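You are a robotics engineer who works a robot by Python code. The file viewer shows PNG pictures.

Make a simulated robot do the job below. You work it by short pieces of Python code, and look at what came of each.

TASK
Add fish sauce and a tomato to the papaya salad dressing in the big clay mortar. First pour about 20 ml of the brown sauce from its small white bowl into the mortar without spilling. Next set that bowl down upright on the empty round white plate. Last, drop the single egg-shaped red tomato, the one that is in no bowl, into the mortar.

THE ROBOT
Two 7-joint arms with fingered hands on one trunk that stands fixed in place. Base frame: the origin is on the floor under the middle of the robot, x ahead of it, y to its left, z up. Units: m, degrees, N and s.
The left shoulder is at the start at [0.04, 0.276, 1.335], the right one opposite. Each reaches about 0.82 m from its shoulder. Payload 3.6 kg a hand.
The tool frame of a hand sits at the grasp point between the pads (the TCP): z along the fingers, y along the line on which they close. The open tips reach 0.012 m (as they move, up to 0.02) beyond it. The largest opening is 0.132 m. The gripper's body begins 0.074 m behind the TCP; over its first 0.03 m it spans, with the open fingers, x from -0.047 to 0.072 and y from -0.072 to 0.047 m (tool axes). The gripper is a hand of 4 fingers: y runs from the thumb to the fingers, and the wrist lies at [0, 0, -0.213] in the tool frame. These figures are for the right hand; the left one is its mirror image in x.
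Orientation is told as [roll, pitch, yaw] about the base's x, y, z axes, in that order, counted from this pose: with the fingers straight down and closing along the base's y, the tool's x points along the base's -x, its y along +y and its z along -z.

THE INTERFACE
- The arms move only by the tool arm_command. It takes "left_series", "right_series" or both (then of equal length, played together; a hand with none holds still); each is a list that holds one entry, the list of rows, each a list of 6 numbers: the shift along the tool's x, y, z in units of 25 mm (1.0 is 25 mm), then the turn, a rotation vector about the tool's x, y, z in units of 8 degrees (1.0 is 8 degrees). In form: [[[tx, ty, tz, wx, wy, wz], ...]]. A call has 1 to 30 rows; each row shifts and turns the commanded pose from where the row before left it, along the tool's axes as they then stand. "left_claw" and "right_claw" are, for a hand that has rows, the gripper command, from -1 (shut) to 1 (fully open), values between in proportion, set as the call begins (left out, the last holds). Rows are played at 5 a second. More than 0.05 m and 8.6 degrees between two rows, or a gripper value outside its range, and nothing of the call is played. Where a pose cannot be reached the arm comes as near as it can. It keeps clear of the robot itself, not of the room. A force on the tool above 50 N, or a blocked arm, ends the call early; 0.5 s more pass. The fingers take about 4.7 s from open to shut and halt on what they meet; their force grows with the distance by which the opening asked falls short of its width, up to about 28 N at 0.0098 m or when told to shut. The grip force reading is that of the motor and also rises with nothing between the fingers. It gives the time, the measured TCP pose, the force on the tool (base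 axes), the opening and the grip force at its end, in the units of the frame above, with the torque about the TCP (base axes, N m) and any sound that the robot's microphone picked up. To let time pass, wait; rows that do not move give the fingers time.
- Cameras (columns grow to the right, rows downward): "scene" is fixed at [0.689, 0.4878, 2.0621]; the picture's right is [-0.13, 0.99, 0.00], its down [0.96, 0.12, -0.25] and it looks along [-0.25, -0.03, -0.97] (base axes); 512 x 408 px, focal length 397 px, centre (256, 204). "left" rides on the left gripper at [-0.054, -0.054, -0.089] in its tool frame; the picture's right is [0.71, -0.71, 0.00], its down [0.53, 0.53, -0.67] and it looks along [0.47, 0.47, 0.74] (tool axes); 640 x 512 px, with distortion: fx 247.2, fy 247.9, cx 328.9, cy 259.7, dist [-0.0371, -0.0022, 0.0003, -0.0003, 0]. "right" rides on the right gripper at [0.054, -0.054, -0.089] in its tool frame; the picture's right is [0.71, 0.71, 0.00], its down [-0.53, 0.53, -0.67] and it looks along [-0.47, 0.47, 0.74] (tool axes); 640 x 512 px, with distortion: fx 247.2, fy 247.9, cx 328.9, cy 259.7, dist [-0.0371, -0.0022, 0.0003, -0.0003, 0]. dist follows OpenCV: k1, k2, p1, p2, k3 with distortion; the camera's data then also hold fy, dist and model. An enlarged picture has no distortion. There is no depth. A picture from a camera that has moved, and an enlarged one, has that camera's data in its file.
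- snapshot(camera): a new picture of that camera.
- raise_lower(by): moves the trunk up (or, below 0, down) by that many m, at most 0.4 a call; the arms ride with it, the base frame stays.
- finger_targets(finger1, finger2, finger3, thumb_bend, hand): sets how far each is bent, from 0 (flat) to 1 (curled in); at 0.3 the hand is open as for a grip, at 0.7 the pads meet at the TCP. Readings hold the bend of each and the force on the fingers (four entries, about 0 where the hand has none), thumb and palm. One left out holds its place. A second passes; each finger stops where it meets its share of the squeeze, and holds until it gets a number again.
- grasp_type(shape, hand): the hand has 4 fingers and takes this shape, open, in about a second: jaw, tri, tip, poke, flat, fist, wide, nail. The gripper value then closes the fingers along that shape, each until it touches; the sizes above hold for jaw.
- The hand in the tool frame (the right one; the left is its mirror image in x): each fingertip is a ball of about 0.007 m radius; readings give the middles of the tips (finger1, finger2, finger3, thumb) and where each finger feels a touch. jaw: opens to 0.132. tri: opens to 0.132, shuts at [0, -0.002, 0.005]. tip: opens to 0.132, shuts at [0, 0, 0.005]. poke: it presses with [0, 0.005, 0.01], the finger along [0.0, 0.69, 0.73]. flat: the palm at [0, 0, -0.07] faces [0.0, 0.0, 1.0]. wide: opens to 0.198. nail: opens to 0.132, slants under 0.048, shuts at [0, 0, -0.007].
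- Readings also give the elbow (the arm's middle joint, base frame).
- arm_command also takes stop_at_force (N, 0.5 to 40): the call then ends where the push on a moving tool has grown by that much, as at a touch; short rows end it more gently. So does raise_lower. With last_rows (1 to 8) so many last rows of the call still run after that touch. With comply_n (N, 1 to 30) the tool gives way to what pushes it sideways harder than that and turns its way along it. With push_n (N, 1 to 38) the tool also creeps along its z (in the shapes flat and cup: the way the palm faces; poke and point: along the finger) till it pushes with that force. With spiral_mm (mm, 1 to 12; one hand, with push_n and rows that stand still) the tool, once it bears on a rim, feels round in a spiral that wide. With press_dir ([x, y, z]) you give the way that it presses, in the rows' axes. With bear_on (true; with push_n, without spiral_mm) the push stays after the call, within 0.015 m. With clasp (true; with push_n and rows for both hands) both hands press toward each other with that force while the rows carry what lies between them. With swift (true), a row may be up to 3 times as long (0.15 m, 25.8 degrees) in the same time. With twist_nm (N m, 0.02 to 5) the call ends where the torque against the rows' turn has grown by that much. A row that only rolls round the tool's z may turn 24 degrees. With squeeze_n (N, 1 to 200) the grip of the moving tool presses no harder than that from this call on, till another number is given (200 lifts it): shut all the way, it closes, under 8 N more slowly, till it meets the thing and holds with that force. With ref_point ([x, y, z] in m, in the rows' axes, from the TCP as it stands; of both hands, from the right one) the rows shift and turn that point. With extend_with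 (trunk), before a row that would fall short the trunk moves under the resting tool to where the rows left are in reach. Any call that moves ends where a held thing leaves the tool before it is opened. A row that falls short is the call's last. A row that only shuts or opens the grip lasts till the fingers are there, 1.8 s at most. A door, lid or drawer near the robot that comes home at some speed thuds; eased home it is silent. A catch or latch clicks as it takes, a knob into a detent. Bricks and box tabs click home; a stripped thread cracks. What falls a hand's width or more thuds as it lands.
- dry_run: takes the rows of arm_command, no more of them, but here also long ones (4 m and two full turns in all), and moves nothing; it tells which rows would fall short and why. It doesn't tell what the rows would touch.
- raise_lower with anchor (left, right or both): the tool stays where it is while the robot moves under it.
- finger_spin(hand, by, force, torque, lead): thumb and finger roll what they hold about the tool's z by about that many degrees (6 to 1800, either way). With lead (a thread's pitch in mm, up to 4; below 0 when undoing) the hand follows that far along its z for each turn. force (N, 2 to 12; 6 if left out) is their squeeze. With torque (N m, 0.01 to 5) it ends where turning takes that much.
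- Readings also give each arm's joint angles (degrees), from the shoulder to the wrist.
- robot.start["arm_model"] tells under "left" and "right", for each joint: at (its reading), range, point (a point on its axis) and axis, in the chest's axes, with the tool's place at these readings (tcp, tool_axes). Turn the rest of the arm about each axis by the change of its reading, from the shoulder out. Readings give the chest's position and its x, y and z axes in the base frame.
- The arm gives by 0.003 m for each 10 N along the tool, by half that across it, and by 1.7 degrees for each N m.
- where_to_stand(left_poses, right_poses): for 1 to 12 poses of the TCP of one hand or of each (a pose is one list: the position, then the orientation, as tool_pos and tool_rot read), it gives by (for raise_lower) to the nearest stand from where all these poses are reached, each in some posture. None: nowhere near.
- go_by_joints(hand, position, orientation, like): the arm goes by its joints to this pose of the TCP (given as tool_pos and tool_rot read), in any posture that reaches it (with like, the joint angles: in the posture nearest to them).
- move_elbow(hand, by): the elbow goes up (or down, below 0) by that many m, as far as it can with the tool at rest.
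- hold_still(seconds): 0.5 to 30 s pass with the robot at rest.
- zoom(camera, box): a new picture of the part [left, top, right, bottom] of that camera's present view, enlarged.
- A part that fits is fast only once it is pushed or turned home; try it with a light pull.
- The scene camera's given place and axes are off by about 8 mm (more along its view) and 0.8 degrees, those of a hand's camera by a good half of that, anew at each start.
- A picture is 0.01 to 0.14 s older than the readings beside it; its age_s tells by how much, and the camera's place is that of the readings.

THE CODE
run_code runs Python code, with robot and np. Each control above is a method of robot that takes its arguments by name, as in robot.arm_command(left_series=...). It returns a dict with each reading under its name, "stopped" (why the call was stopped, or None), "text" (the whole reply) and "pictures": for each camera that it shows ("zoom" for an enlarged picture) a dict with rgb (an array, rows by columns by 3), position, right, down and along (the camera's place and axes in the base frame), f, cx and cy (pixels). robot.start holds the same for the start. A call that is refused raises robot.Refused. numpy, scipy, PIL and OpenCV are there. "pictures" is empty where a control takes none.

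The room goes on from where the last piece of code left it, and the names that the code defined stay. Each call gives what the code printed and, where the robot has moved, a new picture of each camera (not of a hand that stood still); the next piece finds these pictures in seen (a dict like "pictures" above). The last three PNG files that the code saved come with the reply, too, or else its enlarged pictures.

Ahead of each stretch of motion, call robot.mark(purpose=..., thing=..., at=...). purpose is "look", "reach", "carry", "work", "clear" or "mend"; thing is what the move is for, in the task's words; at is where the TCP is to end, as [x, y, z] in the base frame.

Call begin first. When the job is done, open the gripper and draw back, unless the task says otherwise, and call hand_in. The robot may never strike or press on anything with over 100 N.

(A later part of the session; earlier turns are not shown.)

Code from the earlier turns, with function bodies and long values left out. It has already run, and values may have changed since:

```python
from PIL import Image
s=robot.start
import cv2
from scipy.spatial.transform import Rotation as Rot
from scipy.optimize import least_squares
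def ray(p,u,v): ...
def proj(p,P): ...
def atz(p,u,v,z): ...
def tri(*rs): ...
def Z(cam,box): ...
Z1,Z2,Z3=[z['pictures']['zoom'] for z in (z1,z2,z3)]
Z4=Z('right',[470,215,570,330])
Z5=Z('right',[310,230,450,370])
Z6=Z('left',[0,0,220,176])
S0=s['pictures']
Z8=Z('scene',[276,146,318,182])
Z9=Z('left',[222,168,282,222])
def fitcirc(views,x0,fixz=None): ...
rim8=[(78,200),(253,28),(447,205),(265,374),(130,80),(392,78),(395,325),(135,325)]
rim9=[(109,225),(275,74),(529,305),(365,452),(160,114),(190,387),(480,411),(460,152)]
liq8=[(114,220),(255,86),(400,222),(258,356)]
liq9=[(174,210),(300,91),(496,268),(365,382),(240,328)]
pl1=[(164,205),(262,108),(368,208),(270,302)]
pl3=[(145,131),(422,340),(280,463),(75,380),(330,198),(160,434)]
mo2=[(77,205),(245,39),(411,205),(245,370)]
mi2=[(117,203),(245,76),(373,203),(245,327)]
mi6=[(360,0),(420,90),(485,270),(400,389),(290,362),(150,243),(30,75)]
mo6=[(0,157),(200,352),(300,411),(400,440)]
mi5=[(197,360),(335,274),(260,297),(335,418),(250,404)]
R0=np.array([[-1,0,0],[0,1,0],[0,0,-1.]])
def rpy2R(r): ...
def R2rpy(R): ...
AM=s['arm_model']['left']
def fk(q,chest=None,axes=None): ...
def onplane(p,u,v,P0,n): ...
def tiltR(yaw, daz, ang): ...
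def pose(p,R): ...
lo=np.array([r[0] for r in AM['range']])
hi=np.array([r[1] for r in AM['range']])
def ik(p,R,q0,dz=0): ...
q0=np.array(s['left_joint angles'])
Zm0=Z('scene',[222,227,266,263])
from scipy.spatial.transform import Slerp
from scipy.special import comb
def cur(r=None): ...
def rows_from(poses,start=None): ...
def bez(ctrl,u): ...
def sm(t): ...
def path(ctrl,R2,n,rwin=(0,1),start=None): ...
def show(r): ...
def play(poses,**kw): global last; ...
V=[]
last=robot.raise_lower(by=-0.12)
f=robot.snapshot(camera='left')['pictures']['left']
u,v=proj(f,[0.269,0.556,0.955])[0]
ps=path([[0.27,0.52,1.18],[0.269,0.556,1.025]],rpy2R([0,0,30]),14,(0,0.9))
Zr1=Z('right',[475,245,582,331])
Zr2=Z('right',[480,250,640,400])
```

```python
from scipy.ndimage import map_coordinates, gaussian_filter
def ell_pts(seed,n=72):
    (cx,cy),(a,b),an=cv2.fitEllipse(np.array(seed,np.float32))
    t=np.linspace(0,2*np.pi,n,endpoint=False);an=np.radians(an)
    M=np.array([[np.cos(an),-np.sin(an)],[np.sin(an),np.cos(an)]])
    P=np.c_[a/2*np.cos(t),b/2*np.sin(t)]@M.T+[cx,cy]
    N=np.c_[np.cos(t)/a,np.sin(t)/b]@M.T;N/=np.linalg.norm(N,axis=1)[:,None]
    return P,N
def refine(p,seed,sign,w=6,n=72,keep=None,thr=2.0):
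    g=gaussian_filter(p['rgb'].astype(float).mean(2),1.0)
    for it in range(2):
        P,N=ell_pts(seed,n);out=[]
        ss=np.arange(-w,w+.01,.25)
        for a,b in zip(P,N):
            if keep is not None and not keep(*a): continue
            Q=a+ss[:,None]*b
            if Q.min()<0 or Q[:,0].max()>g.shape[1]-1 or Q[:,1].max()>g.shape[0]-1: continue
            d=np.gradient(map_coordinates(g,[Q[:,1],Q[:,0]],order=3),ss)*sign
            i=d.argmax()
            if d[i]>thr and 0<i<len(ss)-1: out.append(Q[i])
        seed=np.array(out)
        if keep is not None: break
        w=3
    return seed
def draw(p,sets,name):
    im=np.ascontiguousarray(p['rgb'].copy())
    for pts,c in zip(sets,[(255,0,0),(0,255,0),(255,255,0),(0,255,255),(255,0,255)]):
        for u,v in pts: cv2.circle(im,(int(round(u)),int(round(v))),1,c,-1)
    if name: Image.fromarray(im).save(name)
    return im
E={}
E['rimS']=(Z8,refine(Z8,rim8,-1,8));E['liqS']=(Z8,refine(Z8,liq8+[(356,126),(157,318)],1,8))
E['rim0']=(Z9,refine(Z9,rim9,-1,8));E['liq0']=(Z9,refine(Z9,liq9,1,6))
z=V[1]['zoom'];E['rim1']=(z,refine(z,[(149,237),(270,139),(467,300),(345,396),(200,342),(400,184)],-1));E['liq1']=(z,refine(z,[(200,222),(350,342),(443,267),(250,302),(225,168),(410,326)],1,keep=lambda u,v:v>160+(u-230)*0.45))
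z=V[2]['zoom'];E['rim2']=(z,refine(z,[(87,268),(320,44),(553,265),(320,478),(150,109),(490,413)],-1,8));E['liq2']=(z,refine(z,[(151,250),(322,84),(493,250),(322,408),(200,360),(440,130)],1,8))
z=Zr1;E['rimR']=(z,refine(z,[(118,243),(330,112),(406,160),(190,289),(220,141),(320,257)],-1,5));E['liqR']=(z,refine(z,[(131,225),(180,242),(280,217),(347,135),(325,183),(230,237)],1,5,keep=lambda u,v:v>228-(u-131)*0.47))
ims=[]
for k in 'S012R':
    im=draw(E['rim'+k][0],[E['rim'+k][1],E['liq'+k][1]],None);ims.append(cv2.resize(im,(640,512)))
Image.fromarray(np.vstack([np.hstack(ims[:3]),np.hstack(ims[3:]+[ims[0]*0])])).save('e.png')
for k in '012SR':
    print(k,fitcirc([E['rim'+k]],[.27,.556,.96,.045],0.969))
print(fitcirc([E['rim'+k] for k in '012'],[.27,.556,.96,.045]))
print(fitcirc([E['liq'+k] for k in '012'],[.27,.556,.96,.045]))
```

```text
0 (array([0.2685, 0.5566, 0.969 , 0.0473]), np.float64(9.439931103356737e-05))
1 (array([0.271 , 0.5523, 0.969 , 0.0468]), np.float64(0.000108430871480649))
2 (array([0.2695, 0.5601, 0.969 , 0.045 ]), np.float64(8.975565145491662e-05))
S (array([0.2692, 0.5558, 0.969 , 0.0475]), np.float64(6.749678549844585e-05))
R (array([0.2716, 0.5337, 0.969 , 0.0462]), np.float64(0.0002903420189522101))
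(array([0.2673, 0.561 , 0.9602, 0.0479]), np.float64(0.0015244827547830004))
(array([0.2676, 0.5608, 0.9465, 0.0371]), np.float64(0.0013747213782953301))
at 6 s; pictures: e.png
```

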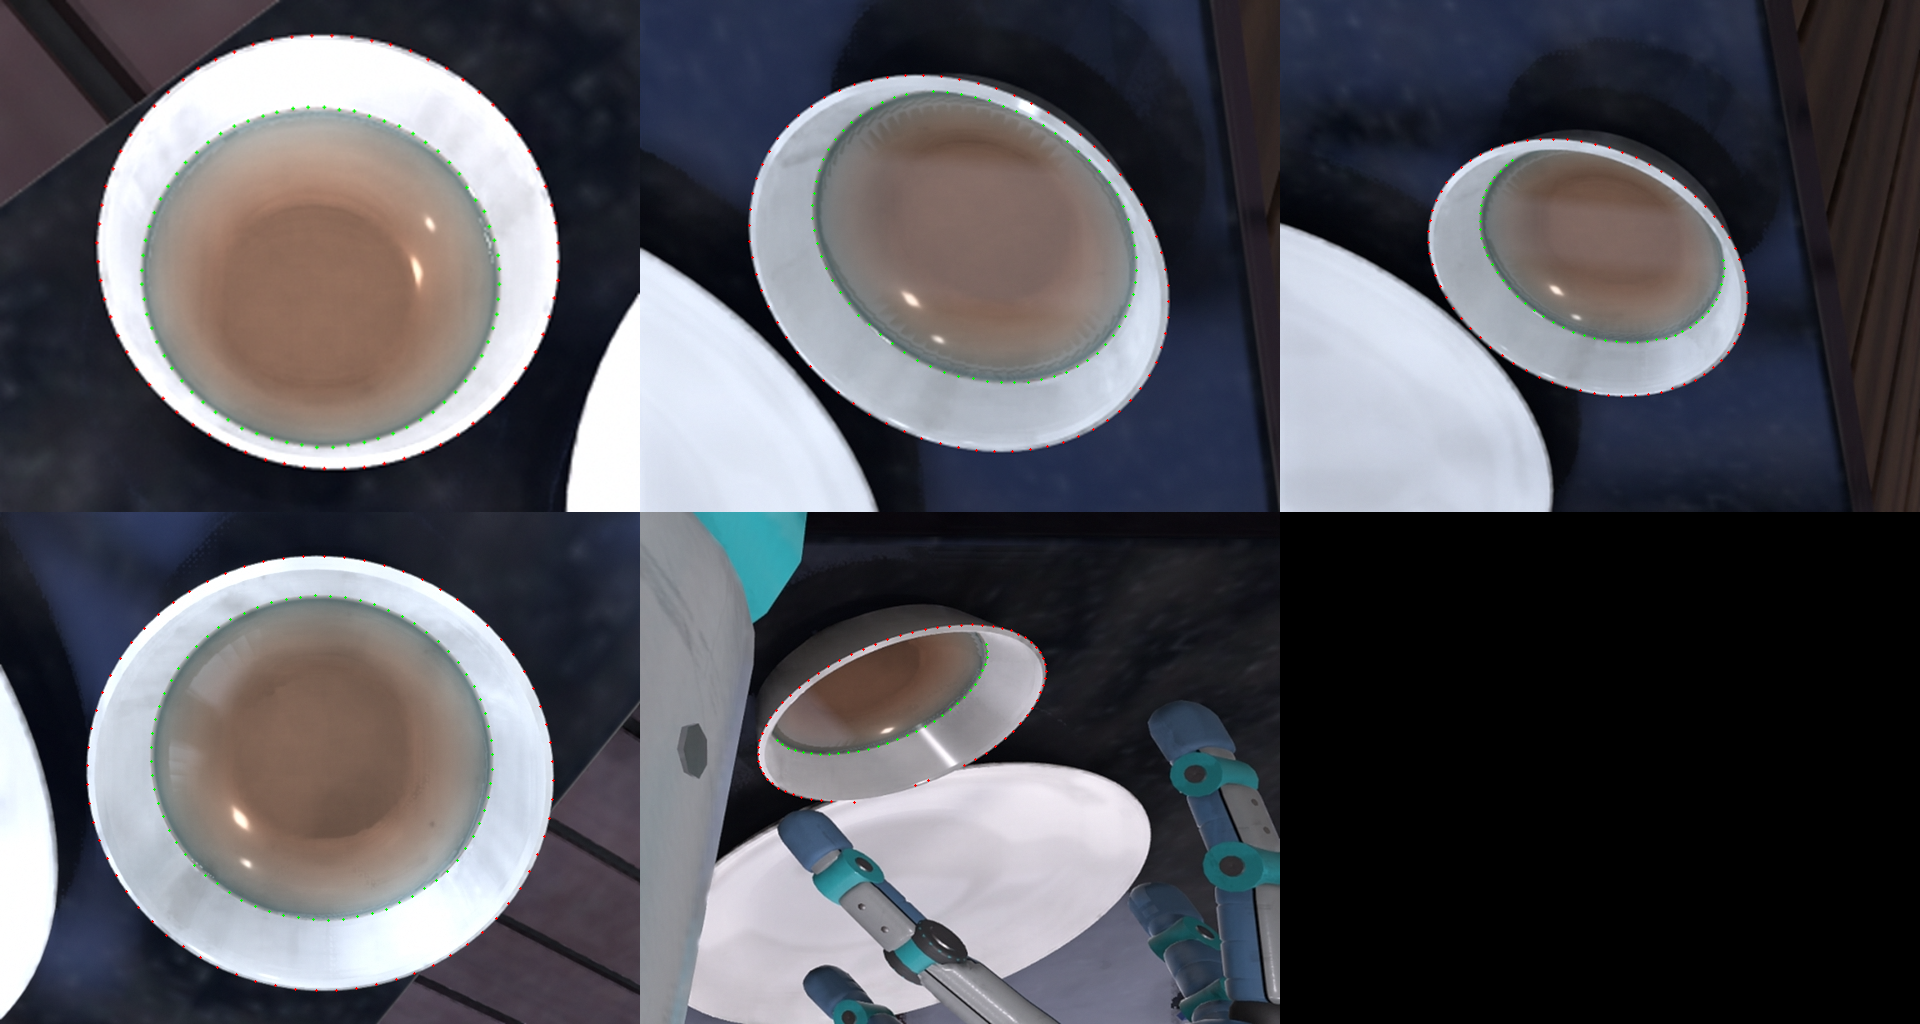

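```python
def corr(p,e,e2=None):
    C=np.c_[p['right'],p['down'],p['along']]
    e=np.array(e)+(0 if e2 is None else e2)
    C2=C@Rot.from_rotvec(e[3:]).as_matrix()
    q={k:v for k,v in p.items()};q['position']=p['position']+C@e[:3];q['right'],q['down'],q['along']=C2.T
    return q
def rays(p,pts):
    pts=np.array(pts,float)
    if p.get('dist') is not None:
        K=np.array([[p['f'],0,p['cx']],[0,p.get('fy',p['f']),p['cy']],[0,0,1]])
        xy=cv2.undistortPoints(pts[:,None],K,np.array(p['dist'],float))[:,0]
    else: xy=(pts-[p['cx'],p['cy']])/p['f']
    D=p['along']+xy[:,:1]*p['right']+xy[:,1:]*p['down']
    return np.array(p['position']),D/np.linalg.norm(D,axis=1)[:,None]
def atzs(p,pts,z):
    o,D=rays(p,pts);return o+D*((z-o[2])/D[:,2])[:,None]
tipsL=np.array([(160,130),(237,317),(408,316),(477,128)])
tipsR=np.array([(452,141),(398,313),(234,311),(166,139)])
cam={'0':0,'1':0,'2':0,'S':1,'R':2}
pl2=[(0,33),(35,21),(120,43),(200,112),(244,205),(225,260),(185,280),(60,247),(0,195)]
plR=[(385,251),(511,320),(440,422),(75,355),(490,280)]
plS=refine(Z1,pl1+[(195,135),(338,275)],-1,5)
pl0=refine(Z3,pl3,-1,6,keep=lambda u,v:u>90 and not(u>340 and v<260))
def bres(x,pr=False):
    c=x[:2];zr,rr,zl,rl=x[2:6];pc=x[6:10];ce=x[10:28].reshape(3,6);ve=x[28:].reshape(5,6)
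    r=[]
    for i,k in enumerate('012SR'):
        p,pts=E['rim'+k];q=corr(p,ce[cam[k]],ve[i])
        r+=list((np.linalg.norm(atzs(q,pts,zr)[:,:2]-c,axis=1)-rr)/0.0005)
        r+=list((np.linalg.norm(atzs(q,E['liq'+k][1],zl)[:,:2]-c,axis=1)-rl)/0.0007)
        r+=list(ve[i]/(np.r_[[.001]*3,[.003]*3]*(0.01 if k=='S' else 1)))
    for p,pts,ci,vi,w in [(Z1,plS,1,3,.002),(Z3,pl0,0,0,.002),(V[2]['full'],pl2,0,2,.0015),(Zr1,plR,2,4,.002)]:
        r+=list((np.linalg.norm(atzs(corr(p,ce[ci],ve[vi]),pts,pc[2])[:,:2]-pc[:2],axis=1)-pc[3])/w)
    for side,t,ci in(('left',tipsL,0),('right',tipsR,2)):
        P=np.array(s[side+'_fingertips'])@rpy2R(s[side+'_tool_rot']).T+s[side+'_tool_pos']
        d=proj(corr(S0[side],ce[ci]),P)-t; r+=list(d.ravel()/4)
        if pr: print(d)
    p2,R2=cur(V[2]['r']);P=np.array(s['left_fingertips'])@R2.T+p2
    d=proj(corr(Zr1,ce[2],ve[4]),P)-[(185,473),(513,395),(540,215),(163,320)];r+=list(d.ravel()/6)
    if pr: print(d)
    r+=list(ce[0]/np.r_[[.004]*3,[.008]*3])+list(ce[1]/np.r_[.008,.008,.012,[.014]*3])+list(ce[2]/np.r_[[.004]*3,[.008]*3])
    return np.array(r)
x0=np.r_[.269,.558,.962,.047,.947,.037,.31,.71,.95,.098,np.zeros(48)]
o=least_squares(bres,x0,x_scale=.001,loss='soft_l1');B=o.x;bres(B,True)
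sd=np.sqrt(np.diag(np.linalg.inv(o.jac.T@o.jac)))
print(B[:10],sd[:10]);CE=B[10:28].reshape(3,6);print(CE);print(B[28:].reshape(5,6))
print('cloth',tri(ray(corr(Z1,CE[1]),347,11),ray(corr(Z4,CE[2]),616,145),ray(corr(Zr2,CE[2]),504,97)))
print('cloth',tri(ray(corr(Z1,CE[1]),509,163),ray(corr(Z4,CE[2]),418,378),ray(corr(V[2]['full'],CE[0]),22,291)))
print('tomato',tri(ray(corr(Z1,CE[1]),449,270.5),ray(corr(Z4,CE[2]),227,428)))
print('sink',tri(ray(corr(Z1,CE[1]),466,324),ray(corr(Z4,CE[2]),163,446),ray(corr(Zr2,CE[2]),105,313)))
print('m out',fitcirc([(corr(Z2,CE[1]),mo2),(corr(Z6,CE[0]),mo6)],[.45,.42,1.1,.1]))
print('m in',fitcirc([(corr(Z2,CE[1]),mi2),(corr(Z6,CE[0]),mi6),(corr(Z5,CE[2]),mi5)],[.45,.42,1.1,.1]))
```

```text
[[ 2.7785 -0.9925]
 [ 0.7132 -1.3654]
 [-0.3296 -0.2793]
 [-1.9621 -1.5469]]
[[-1.766   0.0518]
 [ 0.3718 -0.5903]
 [ 2.1362  0.602 ]
 [ 0.6711 -1.2321]]
[[ 2.5163  2.8946]
 [ 2.6085 -1.5144]
 [ 1.7626  0.7481]
 [-0.7951  2.2197]]
[0.2607 0.5585 0.9532 0.048  0.9376 0.0377 0.3026 0.7133 0.9401 0.0996] [0.0008 0.0013 0.0012 0.0001 0.0013 0.0001 0.0012 0.0018 0.0014 0.0004]
[[ 0.0027 -0.0028  0.0066 -0.0021  0.0078  0.001 ]
 [ 0.0017  0.0026  0.0064  0.0047  0.0005  0.0025]
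 [ 0.0066 -0.0009 -0.0001  0.0016  0.0038 -0.0073]]
[[-0.0001 -0.0004 -0.0003  0.002  -0.0002 -0.0001]
 [ 0.0002  0.0005  0.0004 -0.0019  0.001  -0.0009]
 [-0.0001  0.0004 -0.0001 -0.0008 -0.0002  0.0011]
 [ 0.      0.      0.      0.      0.      0.    ]
 [ 0.0001  0.0001 -0.0002  0.0001  0.0003 -0.0007]]
cloth (array([0.0779, 0.7873, 0.9226]), [np.float64(0.0004774930209720429), np.float64(0.0019814334863942013), np.float64(0.002023345026508494)])
cloth (array([0.2248, 0.9556, 0.9242]), [np.float64(9.088044092181371e-06), np.float64(0.0009879064448379423), np.float64(0.000989484532213419)])
tomato (array([0.3481, 0.8937, 0.9398]), [np.float64(0.0004836725444947398), np.float64(0.00048367254449467834)])
sink (array([0.3952, 0.9182, 0.92  ]), [np.float64(0.0009206561663032137), np.float64(0.0007623309562447524), np.float64(0.0008328139408337723)])
m out (array([0.5275, 0.4348, 1.129 , 0.1114]), np.float64(0.00036785445859053434))
m in (array([0.5249, 0.4363, 1.1229, 0.0831]), np.float64(0.0036786559708747377))
at 6 s; pictures: none, as the robot has not moved
```

```python
robot.mark(purpose='reach',thing='small white bowl of brown sauce',at=[0.2607,0.5585,0.949])
play(path([[0.2607,0.5585,1.0],[0.2607,0.5585,0.949]],rpy2R([0,0,30]),8,(0,.6)),left_claw=0.8)
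V.append(dict(r=last,full=last['pictures']['left'],zoom=Z('left',[172,135,472,375])))
Zr3=Z('right',[475,235,595,331])
```

```text
stopped None
clock 7.6
left_tool_pos [0.2597, 0.5585, 0.9489]
left_tool_rot [0.3, 0.3, 30.1]
left_ft_force [-0.4, 0.2, 0.4]
left_moment [-0.02, -0.05, -0.01]
left_finger_gap 0.1186
left_finger_force 0.0
left_shape jaw
left_bend [0.34, 0.34, 0.34, 0.35]
left_finger forces [0.0, 0.1, 0.0, 0.1, 0.0, 0.0]
left_fingertips [[-0.0661, -0.0005, 0.0057], [0.0009, 0.0661, 0.0054], [0.0666, -0.0001, 0.0057], [-0.0003, -0.066, 0.0056]]
left_joint angles [49.5, 118.7, -79.3, 118.4, -78.3, 55.9, -50.4]
left_elbow [0.0149, 0.5725, 1.3192]
chest position [0.0043, 0.0001, 1.1944]
Traceback (most recent call last):
  File "code13", line 4, in <module>
    V.append(dict(r=last,full=last['pictures']['left'],zoom=Z('left',[172,135,472,375])))
                              ~~~~~~~~~~~~~~~~^^^^^^^^
KeyError: 'left'
at 8 s; pictures: scene, left
```

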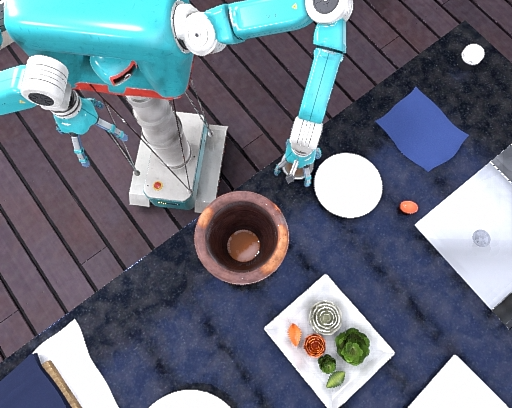

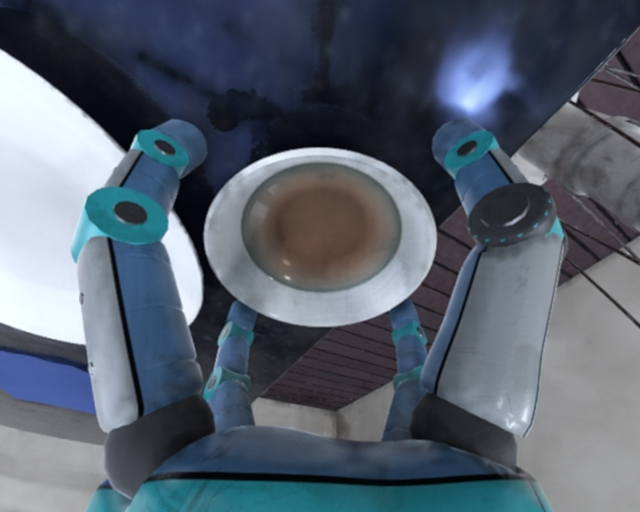

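```python
BOX=[172,120,472,360]
V.append(dict(r=last,full=seen['left'],zoom=Z('left',BOX)))
Zr3=Z('right',[470,225,600,329])
def circ(c,r,n=72,R=np.eye(3)):
    t=np.linspace(0,2*np.pi,n,endpoint=False);return np.array(c)+np.c_[r*np.cos(t),r*np.sin(t),0*t]@R.T
z=V[3]['zoom'];q=corr(z,CE[0])
draw(z,[proj(q,circ(B[:3],B[3])),proj(q,circ([B[0],B[1],B[4]],B[5]))],'a.png')
Image.fromarray(Zr3['rgb']).save('b.png')
```

```text
at 8 s; pictures: a.png, b.png
```

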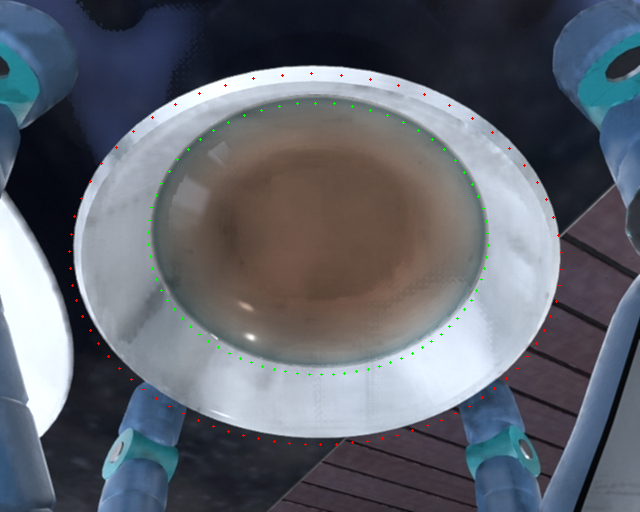

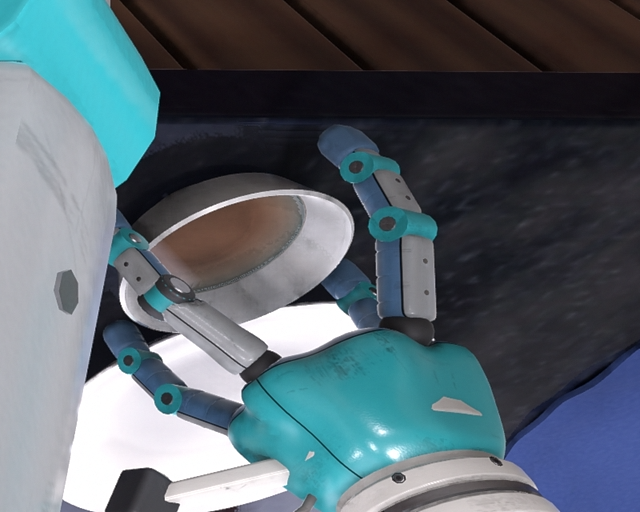

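```python
z=V[3]['zoom']
E['rim3']=(z,refine(z,[(73,250),(312,65),(561,245),(315,438),(145,381),(500,380)],-1,5))
E['liq3']=(z,refine(z,[(150,225),(320,95),(489,228),(320,368),(215,338),(440,137)],1,6))
cam['3']=0;KS='012SR3'
def bres(x,pr=False):
    c=x[:2];zr,rr,zl,rl=x[2:6];pc=x[6:10];ce=x[10:28].reshape(3,6);ve=x[28:].reshape(-1,6)
    r=[]
    for i,k in enumerate(KS):
        p,pts=E['rim'+k];q=corr(p,ce[cam[k]],ve[i])
        a=(np.linalg.norm(atzs(q,pts,zr)[:,:2]-c,axis=1)-rr);b=(np.linalg.norm(atzs(q,E['liq'+k][1],zl)[:,:2]-c,axis=1)-rl)
        if pr: print(k,a.mean().round(5),a.std().round(5),b.mean().round(5),b.std().round(5))
        r+=list(a/.0005)+list(b/.0007)
        r+=list(ve[i]/(np.r_[[.001]*3,[.003]*3]*(0.01 if k=='S' else 1)))
    for p,pts,ci,vi,w in [(Z1,plS,1,3,.002),(Z3,pl0,0,0,.002),(V[2]['full'],pl2,0,2,.0015),(Zr1,plR,2,4,.002),(V[3]['full'],[(0,47),(60,88),(120,146),(204,295),(0,322),(80,344)],0,5,.0015)]:
        r+=list((np.linalg.norm(atzs(corr(p,ce[ci],ve[vi]),pts,pc[2])[:,:2]-pc[:2],axis=1)-pc[3])/w)
    for side,t,ci in(('left',tipsL,0),('right',tipsR,2)):
        P=np.array(s[side+'_fingertips'])@rpy2R(s[side+'_tool_rot']).T+s[side+'_tool_pos']
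        d=proj(corr(S0[side],ce[ci]),P)-t; r+=list(d.ravel()/4)
    p2,R2=cur(V[2]['r']);P=np.array(s['left_fingertips'])@R2.T+p2
    d=proj(corr(Zr1,ce[2],ve[4]),P)-[(185,473),(513,395),(540,215),(163,320)];r+=list(d.ravel()/6)
    r+=list(ce[0]/np.r_[[.004]*3,[.008]*3])+list(ce[1]/np.r_[.008,.008,.012,[.014]*3])+list(ce[2]/np.r_[[.004]*3,[.008]*3])
    return np.array(r)
o=least_squares(bres,np.r_[B,np.zeros(6)],x_scale=.001,loss='soft_l1');B=o.x;bres(B,True)
print(B[:10]);CE=B[10:28].reshape(3,6);print(CE);print(B[28:].reshape(-1,6))
q=corr(z,CE[0],B[-6:])
print('inner rim',fitcirc([(q,[(312,81),(86,250),(549,245),(200,107),(450,117)])],[.26,.558,.95,.045],B[2]))
```

```text
0 3e-05 6e-05 -0.00013 0.00043
1 0.0 7e-05 3e-05 0.00012
2 -1e-05 3e-05 4e-05 0.00012
S -2e-05 5e-05 3e-05 0.00011
R 0.0 0.00028 1e-05 0.00013
3 0.0 8e-05 -4e-05 0.00017
[0.2608 0.5586 0.9527 0.048  0.9371 0.0378 0.3027 0.7135 0.9394 0.0997]
[[ 0.0024 -0.0024  0.0064 -0.0012  0.0089  0.0016]
 [ 0.0017  0.0021  0.0057  0.0041  0.0004  0.0031]
 [ 0.0066 -0.0008 -0.0003  0.0022  0.0034 -0.0075]]
[[-0.0001 -0.0004 -0.0003  0.0018 -0.0006 -0.    ]
 [ 0.0002  0.0004  0.0004 -0.0019  0.0008 -0.0011]
 [-0.      0.      0.0003 -0.0004 -0.0004  0.001 ]
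 [ 0.      0.      0.      0.      0.      0.    ]
 [ 0.0001  0.0002 -0.0003  0.0002  0.0002 -0.0007]
 [-0.0002  0.001  -0.0005 -0.0005  0.0006  0.0002]]
inner rim (array([0.2601, 0.5586, 0.9527, 0.0461]), np.float64(0.00014265529086661524))
at 8 s; pictures: none, as the robot has not moved
```

```python
last=robot.arm_command(left_series=[[[0]*6]*3],left_claw=-1,squeeze_n=12);show(last)
print([l for l in last['text'].split('\n') if not l.startswith(('left_','right_'))])
zz=Z('left',BOX);Zr4=Z('right',[470,225,600,329])
```

```text
stopped None
clock 9.9
left_tool_pos [0.2598, 0.5585, 0.9486]
left_tool_rot [0.3, 0.3, 30.1]
left_ft_force [0.0, 0.5, 0.0]
left_mean force [0.16, -0.05, -0.08]
left_moment [0.01, -0.01, 0.01]
left_finger_gap 0.082
left_finger_force 11.8
left_shape jaw
left_bend [0.45, 0.46, 0.46, 0.44]
left_finger forces [10.5, 10.2, 10.6, 0.0, 11.1, 0.0]
left_fingertips [[-0.0468, 0.0001, 0.0048], [0.0005, 0.0458, 0.0049], [0.047, 0.0002, 0.0049], [-0.0006, -0.0488, 0.0048]]
left_touch [[-0.0436, 0.0003, 0.0046], [-0.0004, 0.042, 0.0037], [0.0436, -0.0006, 0.0024], [-0.0006, -0.0477, -0.0077]]
left_joint angles [49.5, 118.7, -79.3, 118.4, -78.4, 55.9, -50.4]
left_elbow [0.0149, 0.5725, 1.3192]
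chest position [0.0044, 0.0002, 1.1944]
['clock: 9.9', "left joints allow a turn about the tool's z of: [120.0, -220.0]", 'trunk travel left (down, up): [-0.471, 0.205]', 'chest position: [0.0044, 0.0002, 1.1944]', 'chest axes: [[0.9999, 0.0, -0.0162], [0.0, 1.0, -0.0002], [0.0162, 0.0002, 0.9999]]']
at 10 s; pictures: scene, left, 066_zoom.png, 067_zoom.png
```

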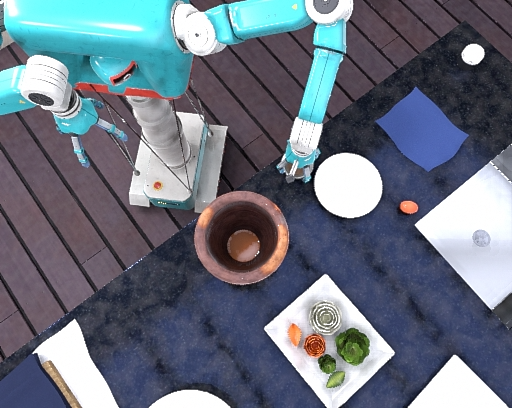

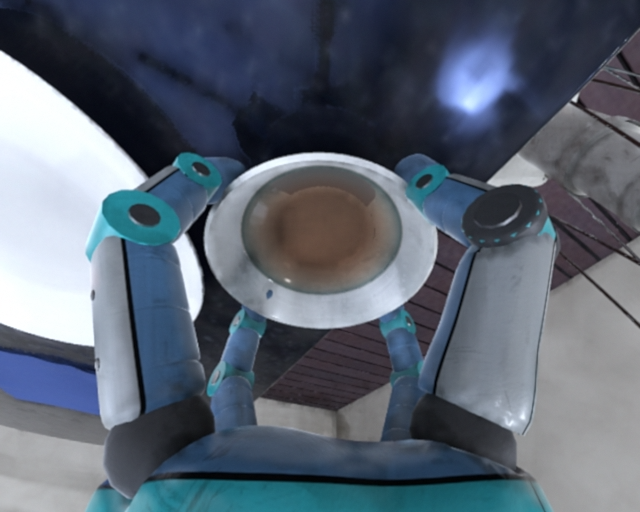

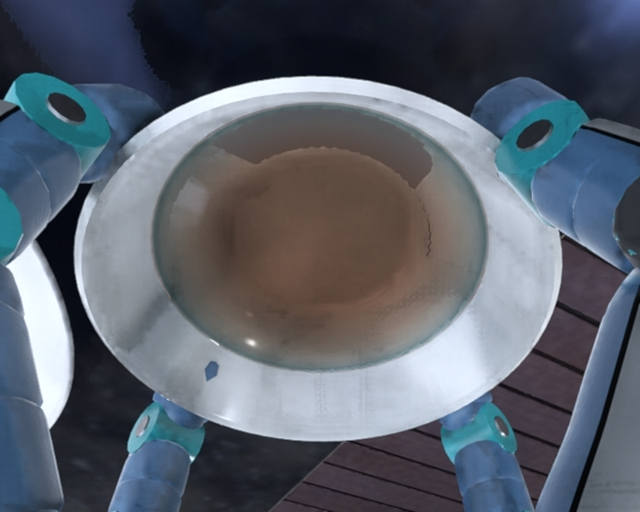

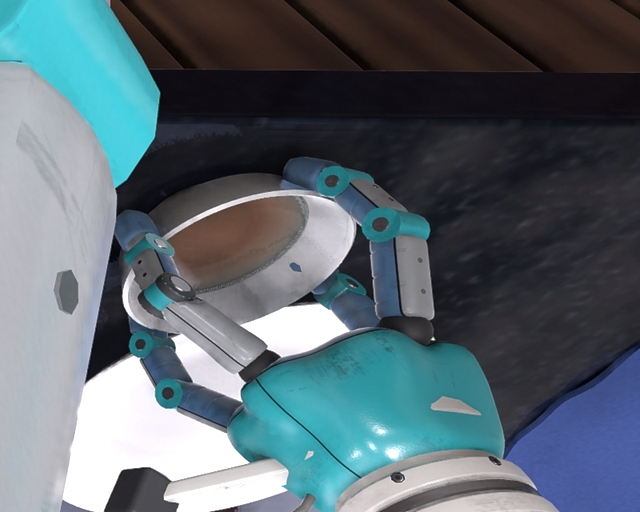

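```python
RR=0.048
def edges(p,P,N,sign,w=6,thr=2.0,chan=None):
    g=gaussian_filter(p['rgb'].astype(float).mean(2) if chan is None else p['rgb'][...,chan].astype(float),1.0)
    ss=np.arange(-w,w+.01,.25);out=[];idx=[]
    for j,(a,b) in enumerate(zip(P,N)):
        Q=a+ss[:,None]*b
        if Q.min()<0 or Q[:,0].max()>g.shape[1]-1 or Q[:,1].max()>g.shape[0]-1: continue
        d=np.gradient(map_coordinates(g,[Q[:,1],Q[:,0]],order=3),ss)*sign;i=d.argmax()
        if d[i]>thr and 0<i<len(ss)-1: out.append(Q[i]);idx.append(j)
    return np.array(out)
def normals(P):
    T=np.roll(P,-1,0)-np.roll(P,1,0);N=np.c_[T[:,1],-T[:,0]];N/=np.linalg.norm(N,axis=1)[:,None]
    return N*np.sign(((P-P.mean(0))*N).sum(1).mean())
def bowlpose(b,r):
    # b: rim centre in tool frame (3) + small tilt about tool x,y ; returns centre and axes (z = up out of the bowl)
    p,R=cur(r);return p+R@b[:3],R@Rot.from_rotvec([b[3],b[4],0]).as_matrix()@R0.T
def fitrim(z,r,b0,ws=(12,4)):
    q=corr(z,CE[0]);b=np.array(b0,float)
    for w in ws:
        c,Rb=bowlpose(b,r);P=proj(q,circ(c,RR,120,Rb));pts=edges(z,P,normals(P),-1,w,4,chan=0)
        o,D=rays(q,pts)
        def res(b):
            c,Rb=bowlpose(b,r);n=Rb[:,2];X=o+D*(((c-o)@n)/(D@n))[:,None]
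            return (np.linalg.norm(X-c,axis=1)-RR)/0.0001
        oo=least_squares(res,b,loss='cauchy',x_scale=[.001]*3+[.02]*2);b=oo.x
    return b,pts[np.abs(oo.fun)<3],np.median(np.abs(oo.fun))
b3,pts,e=fitrim(V[3]['zoom'],V[3]['r'],[0,0,-.004,0,0]);print(b3,e,len(pts),bowlpose(b3,V[3]['r']))
b4,pts,e=fitrim(zz,last,b3);print(b4,e,len(pts),bowlpose(b4,last))
V.append(dict(r=last,full=seen['left'],zoom=zz))
draw(zz,[pts],'a.png');
```

```text
[-0.0011 -0.0008 -0.0028  0.003  -0.0059] 0.21132231258214063 120 (array([0.2611, 0.5583, 0.9517]), array([[ 0.8652, -0.5015,  0.0005],
       [ 0.5015,  0.8652, -0.0023],
       [ 0.0007,  0.0022,  1.    ]]))
[-0.0004 -0.0002 -0.0039  0.0149 -0.0096] 0.446520045964266 110 (array([0.2603, 0.5585, 0.9525]), array([[ 0.8651, -0.5015, -0.0087],
       [ 0.5015,  0.8651,  0.0062],
       [ 0.0044, -0.0097,  0.9999]]))
at 10 s; pictures: a.png
```

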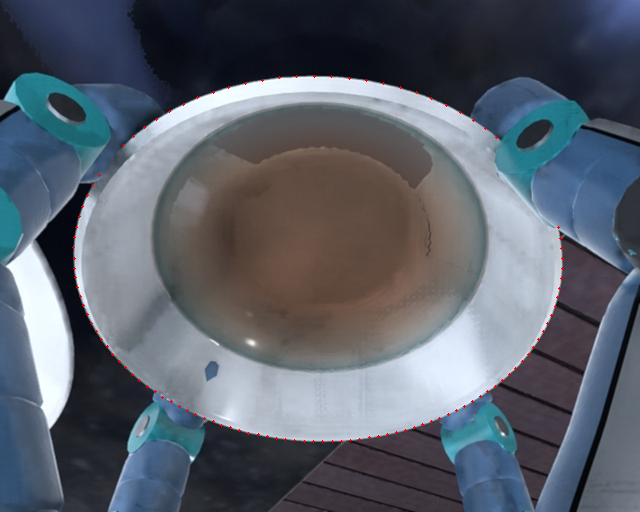

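```python
MC=np.array([0.526,0.436]);DAZ=-105
d=np.array([np.cos(np.radians(DAZ)),np.sin(np.radians(DAZ)),0])
tgt=np.r_[MC,1.195]-0.045*d
ps=path([[0.26,0.5585,1.2],[0.28,0.55,1.26],tgt],rpy2R([0,0,30]),26)
P=np.array([p for p,_ in ps]);dist=np.linalg.norm(P[:,:2]-MC,axis=1)
print(np.c_[dist,P[:,2]].round(3).T, np.abs(np.diff(P,2,axis=0)).max()/0.04)
dr=robot.dry_run(left_series=[rows_from(ps)])['text'];print(dr)
assert P[dist<0.2,2].min()>1.185 and 'every row is in reach' in dr
robot.mark(purpose='carry',thing='small white bowl of brown sauce',at=[float(x) for x in tgt])
play(ps)
V.append(dict(r=last,zoom=Z('left',BOX)))
b5,pts,e=fitrim(V[-1]['zoom'],last,b4);print(b5,e,len(pts),bowlpose(b5,last))
Zr5=Z('right',[300,330,500,490])
```

```text
[[0.293 0.293 0.293 0.293 0.293 0.292 0.291 0.29  0.287 0.283 0.277 0.265
  0.248 0.225 0.198 0.171 0.145 0.121 0.099 0.081 0.066 0.055 0.049 0.046
  0.045 0.045]
 [0.951 0.957 0.967 0.981 0.997 1.017 1.039 1.063 1.088 1.115 1.142 1.168
  1.191 1.208 1.216 1.219 1.219 1.217 1.213 1.21  1.206 1.202 1.199 1.197
  1.196 1.195]] 0.19216814554326445
every row is in reach
left fingertips at the last pose, as now bent (base frame): [[0.578, 0.504, 1.191], [0.514, 0.52, 1.19], [0.496, 0.457, 1.191], [0.561, 0.438, 1.191]]
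stopped None
clock 15.6
left_tool_pos [0.5385, 0.4803, 1.1958]
left_tool_rot [-0.3, 0.0, 29.6]
left_ft_force [-0.3, 0.3, -0.6]
left_moment [0.0, 0.01, 0.0]
left_finger_gap 0.0821
left_finger_force 11.8
left_shape jaw
left_bend [0.45, 0.47, 0.46, 0.45]
left_finger forces [9.6, 11.6, 10.8, 0.1, 11.1, 0.0]
left_fingertips [[-0.0465, 0.0005, 0.0055], [-0.0004, 0.0448, 0.0048], [0.047, 0.0002, 0.0049], [0.0001, -0.0497, 0.0055]]
left_touch [[-0.0446, 0.0007, 0.0036], [-0.0004, 0.0419, 0.0046], [0.0429, -0.0007, 0.0033], [0.0002, -0.0483, -0.0082]]
left_joint angles [97.8, 67.4, -73.5, 50.2, -82.4, 108.8, -55.1]
left_elbow [0.2647, 0.4768, 1.3139]
chest position [0.004, 0.0005, 1.1931]
[-0.0002 -0.001  -0.0057  0.0071 -0.0004] 0.3663318857001843 93 (array([0.5392, 0.4795, 1.2015]), array([[ 0.8695, -0.4939, -0.0065],
       [ 0.4939,  0.8694,  0.0105],
       [ 0.0004, -0.0123,  0.9999]]))
at 16 s; pictures: scene, left, 071_zoom.png, 072_zoom.png
```

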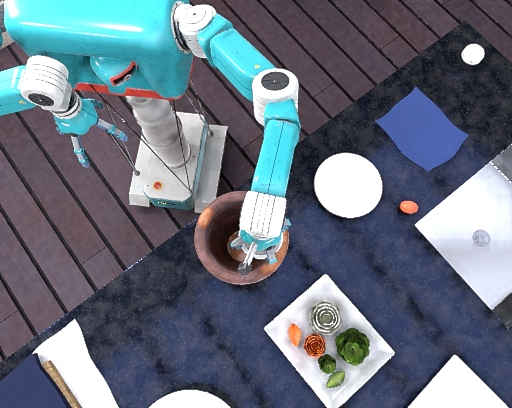

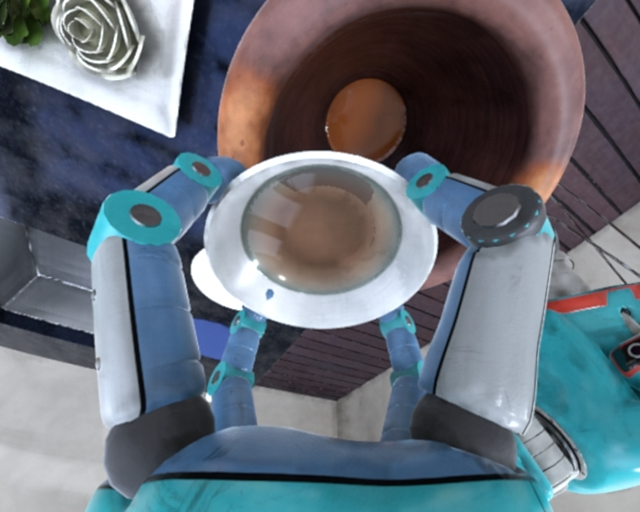

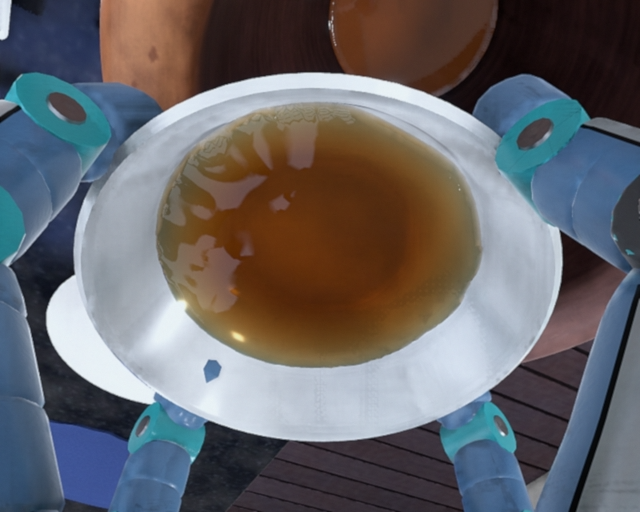

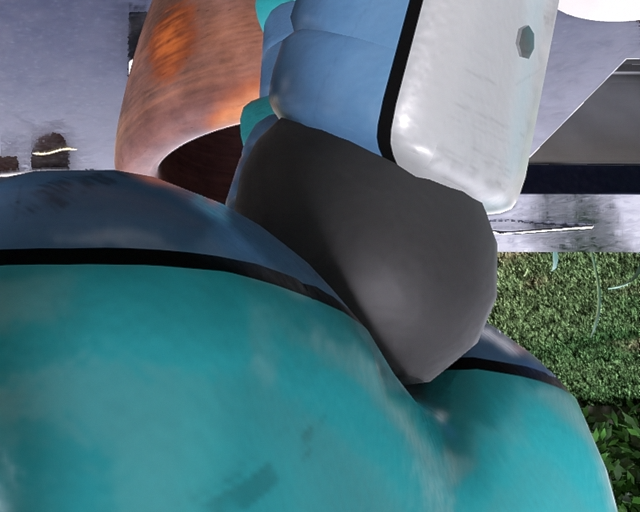

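```python
F5=seen['left'];r5=last
Zm5=Z('left',[300,65,434,172]);Zb5=Z('left',BOX);Zw5=Z('left',[200,0,600,320])
q=corr(F5,CE[0])
mo5=[(267,0),(231,60),(217,125),(562,0),(586,80),(575,145),(545,200),(430,287)]
mi5b=[(263,150),(280,85),(330,33),(410,9),(480,25),(522,75),(528,140)]
print('out',fitcirc([(corr(Z2,CE[1]),mo2),(corr(Z6,CE[0]),mo6),(q,mo5)],[.52,.42,1.1,.1]))
print('in',fitcirc([(corr(Z2,CE[1]),mi2),(corr(Z6,CE[0]),mi6),(q,mi5b)],[.52,.42,1.1,.1]))
mlS=refine(Zm0,[(67,215),(250,31),(435,212),(250,397),(121,84),(381,344)],-1,6)
print('liq',fitcirc([(corr(Zm0,CE[1]),mlS[::12]),(q,[(326,122),(368,78),(406,118),(337,93),(398,143)])],[.52,.42,1.0,.04]))
```

```text
out (array([0.528 , 0.4349, 1.128 , 0.1115]), np.float64(0.0007519668191386004))
in (array([0.5275, 0.4351, 1.1228, 0.0857]), np.float64(0.001331098352066985))
liq (array([0.5272, 0.4337, 0.974 , 0.0446]), np.float64(0.0008170862513318616))
at 16 s; pictures: 074_zoom.png, 075_zoom.png, 076_zoom.png
```

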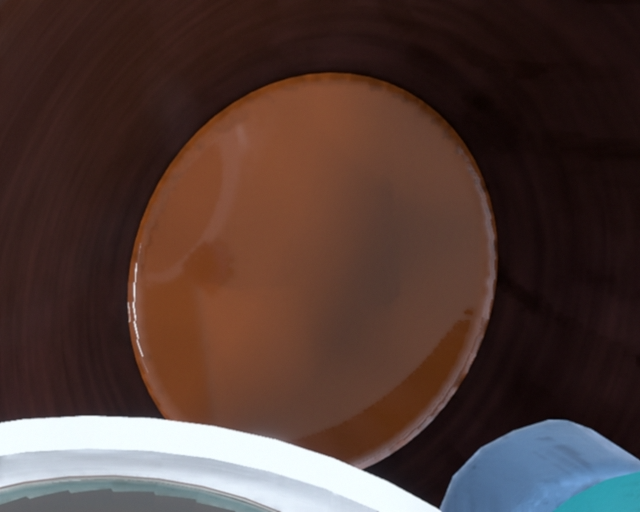

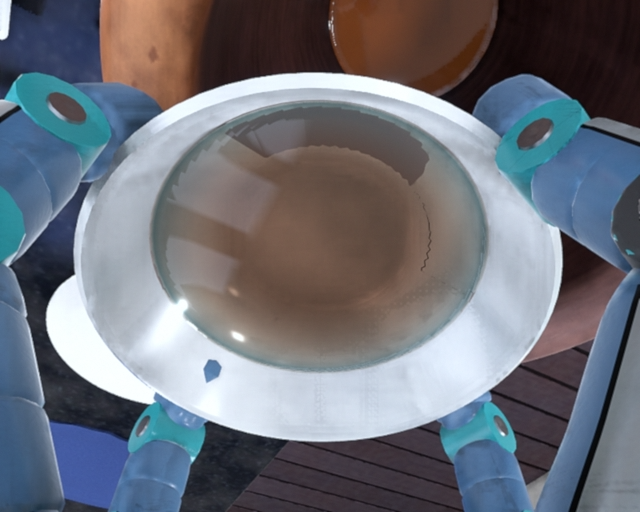

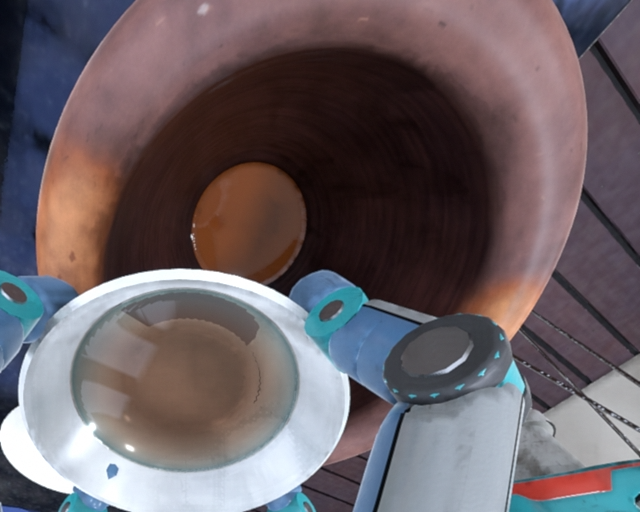

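```python
MC=np.array([0.5275,0.435])
b5,_,_=fitrim(Zb5,r5,b5)
lipT=b5[:3]+rpy2R([0,0,30]).T@d*RR   # lip in the tool frame
def pourpose(a,zl):
    R=tiltR(30,DAZ,a);return np.r_[MC,zl]+0.003*d-R@lipT,R
p17,R17=pourpose(17,1.172);print(p17)
robot.mark(purpose='work',thing='brown sauce poured into the mortar',at=[float(x) for x in pourpose(28,1.165)[0]])
play(path([p17],R17,12))
```

```text
[0.5383 0.4789 1.1807]
stopped None
clock 18.9
left_tool_pos [0.5368, 0.4791, 1.181]
left_tool_rot [12.2, -11.8, 28.7]
left_ft_force [-0.4, 0.1, 0.1]
left_moment [0.0, 0.01, -0.04]
left_finger_gap 0.0819
left_finger_force 12.2
left_shape jaw
left_bend [0.45, 0.47, 0.46, 0.45]
left_finger forces [9.6, 11.6, 11.4, 0.1, 11.4, 0.1]
left_fingertips [[-0.047, -0.0008, 0.0048], [-0.0004, 0.0448, 0.0048], [0.0458, -0.0006, 0.0049], [0.0001, -0.0497, 0.0055]]
left_touch [[-0.0434, 0.0007, 0.0037], [-0.0003, 0.0421, 0.0025], [0.0427, -0.0013, 0.0025], [0.0008, -0.0479, -0.0076]]
left_joint angles [97.6, 71.2, -77.2, 69.9, -93.1, 104.2, -43.2]
left_elbow [0.2506, 0.4911, 1.3157]
chest position [0.004, 0.0006, 1.1931]
at 19 s; pictures: scene, left
```

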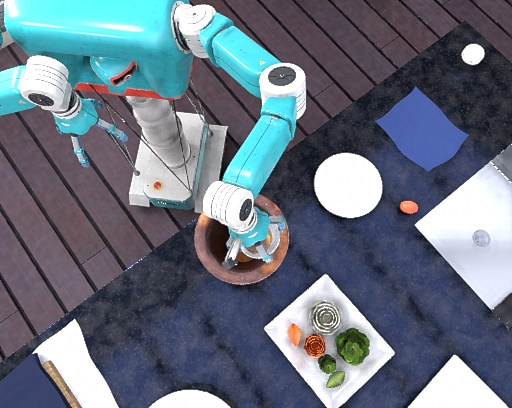

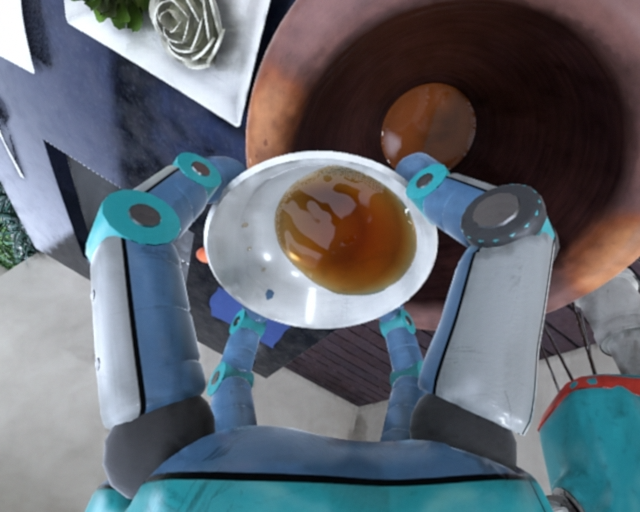

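```python
r6=last;F6=seen['left']
Zb6=Z('left',BOX);Zm6=Z('left',[360,70,494,177])
b6,pts,e=fitrim(Zb6,r6,b5);print(b6,e,len(pts));c,Rb=bowlpose(b6,r6);print(c,np.degrees(np.arccos(Rb[2,2])))
# outer silhouette from the right camera
q=corr(Zr1,CE[2],B[28:].reshape(-1,6)[4])
im=Zr1.copy();im['rgb']=np.clip(255*(Zr1['rgb']/255.)**0.5,0,255).astype(np.uint8)
a=draw(im,[proj(q,circ([B[0],B[1],B[2]-h],r,60)) for h,r in[(0,.048),(.0156,.0405),(.025,.034),(.033,.025)]],None)
Image.fromarray(cv2.resize(a[40:320,90:440],None,fx=3,fy=3)).save('a.png')
Image.fromarray(Zb6['rgb']).save('b.png');Image.fromarray(Zm6['rgb']).save('c.png')
```

```text
[-0.0005 -0.0019 -0.0057  0.0052 -0.0034] 0.42659115340439036 108
[0.5377 0.4761 1.1862] 16.83817336366897
at 19 s; pictures: a.png, b.png, c.png
```

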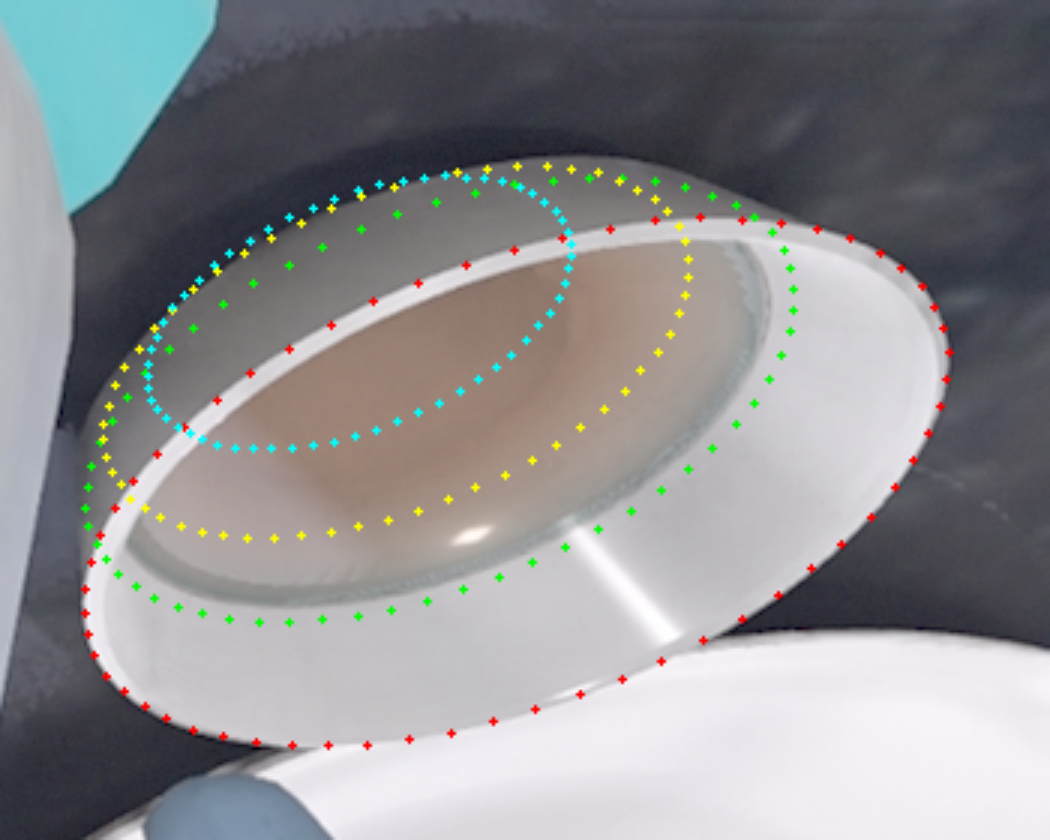

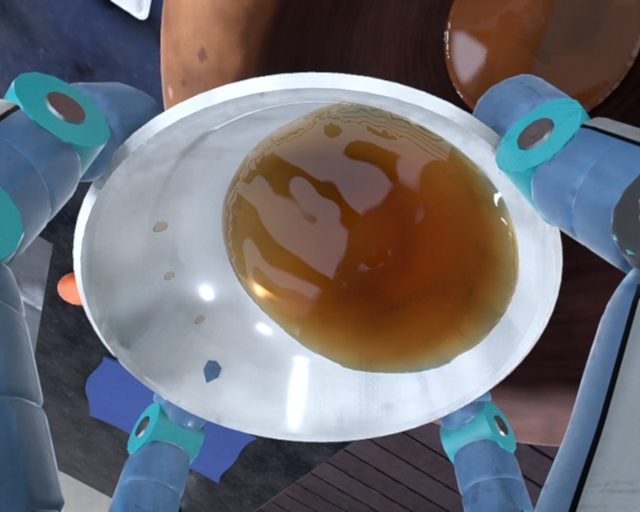

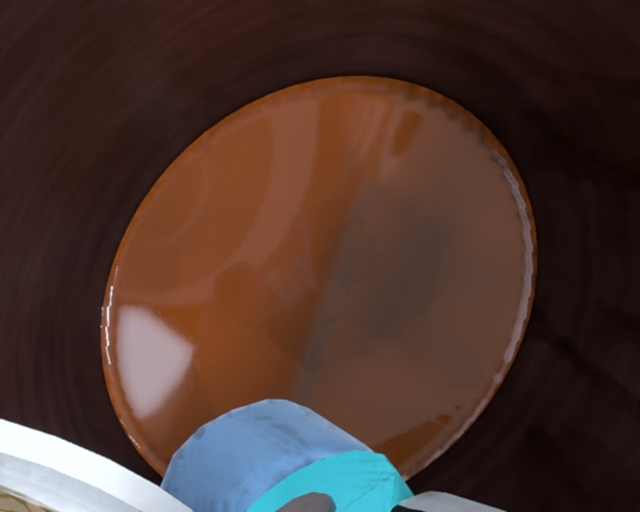

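```python
def outline(z,r,b,thr=10):
    q=corr(z,CE[0]);c,Rb=bowlpose(b,r)
    P=proj(q,circ(c,0.0465,120,Rb));m=np.zeros(z['rgb'].shape[:2],np.uint8);cv2.fillPoly(m,[P.round().astype(np.int32)],1)
    a=gaussian_filter(z['rgb'].astype(float),(1,1,0))
    k=(((a[...,0]+a[...,1])/2-a[...,2]>thr-8)&(m>0)&(a[...,2]<190)).astype(np.uint8)
    k=cv2.morphologyEx(k,cv2.MORPH_OPEN,np.ones((3,3),np.uint8))
    cs,_=cv2.findContours(k,cv2.RETR_EXTERNAL,cv2.CHAIN_APPROX_NONE)
    return max(cs,key=cv2.contourArea)[::10,0].astype(float)
def rh(z,r,b,pts,dz):
    q=corr(z,CE[0]);c,Rb=bowlpose(b,r);X=(atzs(q,pts,c[2]-dz)-c)@Rb
    return np.hypot(X[:,0],X[:,1]),-X[:,2],np.degrees(np.arctan2(X[:,1],X[:,0]))
o5=outline(V[5]['zoom'],r5,b5);o6=outline(Zb6,r6,b6)
Image.fromarray(np.hstack([draw(V[5]['zoom'],[o5],None),draw(Zb6,[o6],None)])).save('a.png')
s5=refine(Zb5,[(150,232),(320,100),(488,232),(320,372),(215,342),(440,141)],1,6)
def level(z,r,b,pts,hmax=0.021):
    def res(x):
        rr,h,_=rh(z,r,b,pts,x[0]);return (rr-(0.0455-0.494*h))*(h<hmax)*(h>0.001)/0.0005
    g=np.linspace(0.008,0.03,45);best=g[np.argmin([np.median(np.abs((lambda e:e[e!=0] if (e!=0).sum()>10 else np.array([99]))(res([x])))) for x in g])]
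    return least_squares(res,[best],loss='soft_l1',x_scale=.001).x[0]
plot=np.full((700,1000,3),255,np.uint8)
for h in range(0,36,5): cv2.line(plot,(0,h*20),(999,h*20),(220,220,220))
for x in range(0,51,5): cv2.line(plot,(x*20,0),(x*20,699),(220,220,220))
cv2.line(plot,(910,0),(int(20*(45.5-.494*30)),600),(0,0,0))
for nm,z,r,b,pts,col in[('static',Zb5,r5,b5,s5,(0,160,0)),('moving',V[5]['zoom'],r5,b5,o5,(0,0,255)),('17',Zb6,r6,b6,o6,(255,0,0))]:
    L=level(z,r,b,pts);print(nm,L)
    for rr,h,_ in zip(*rh(z,r,b,pts,L)): cv2.circle(plot,(int(rr*2e4),int(h*2e4)),2,col,-1)
Image.fromarray(plot).save('b.png')
```

```text
static 0.015733613236691046
moving 0.017318687686224472
17 0.018364548507272493
at 19 s; pictures: a.png, b.png
```

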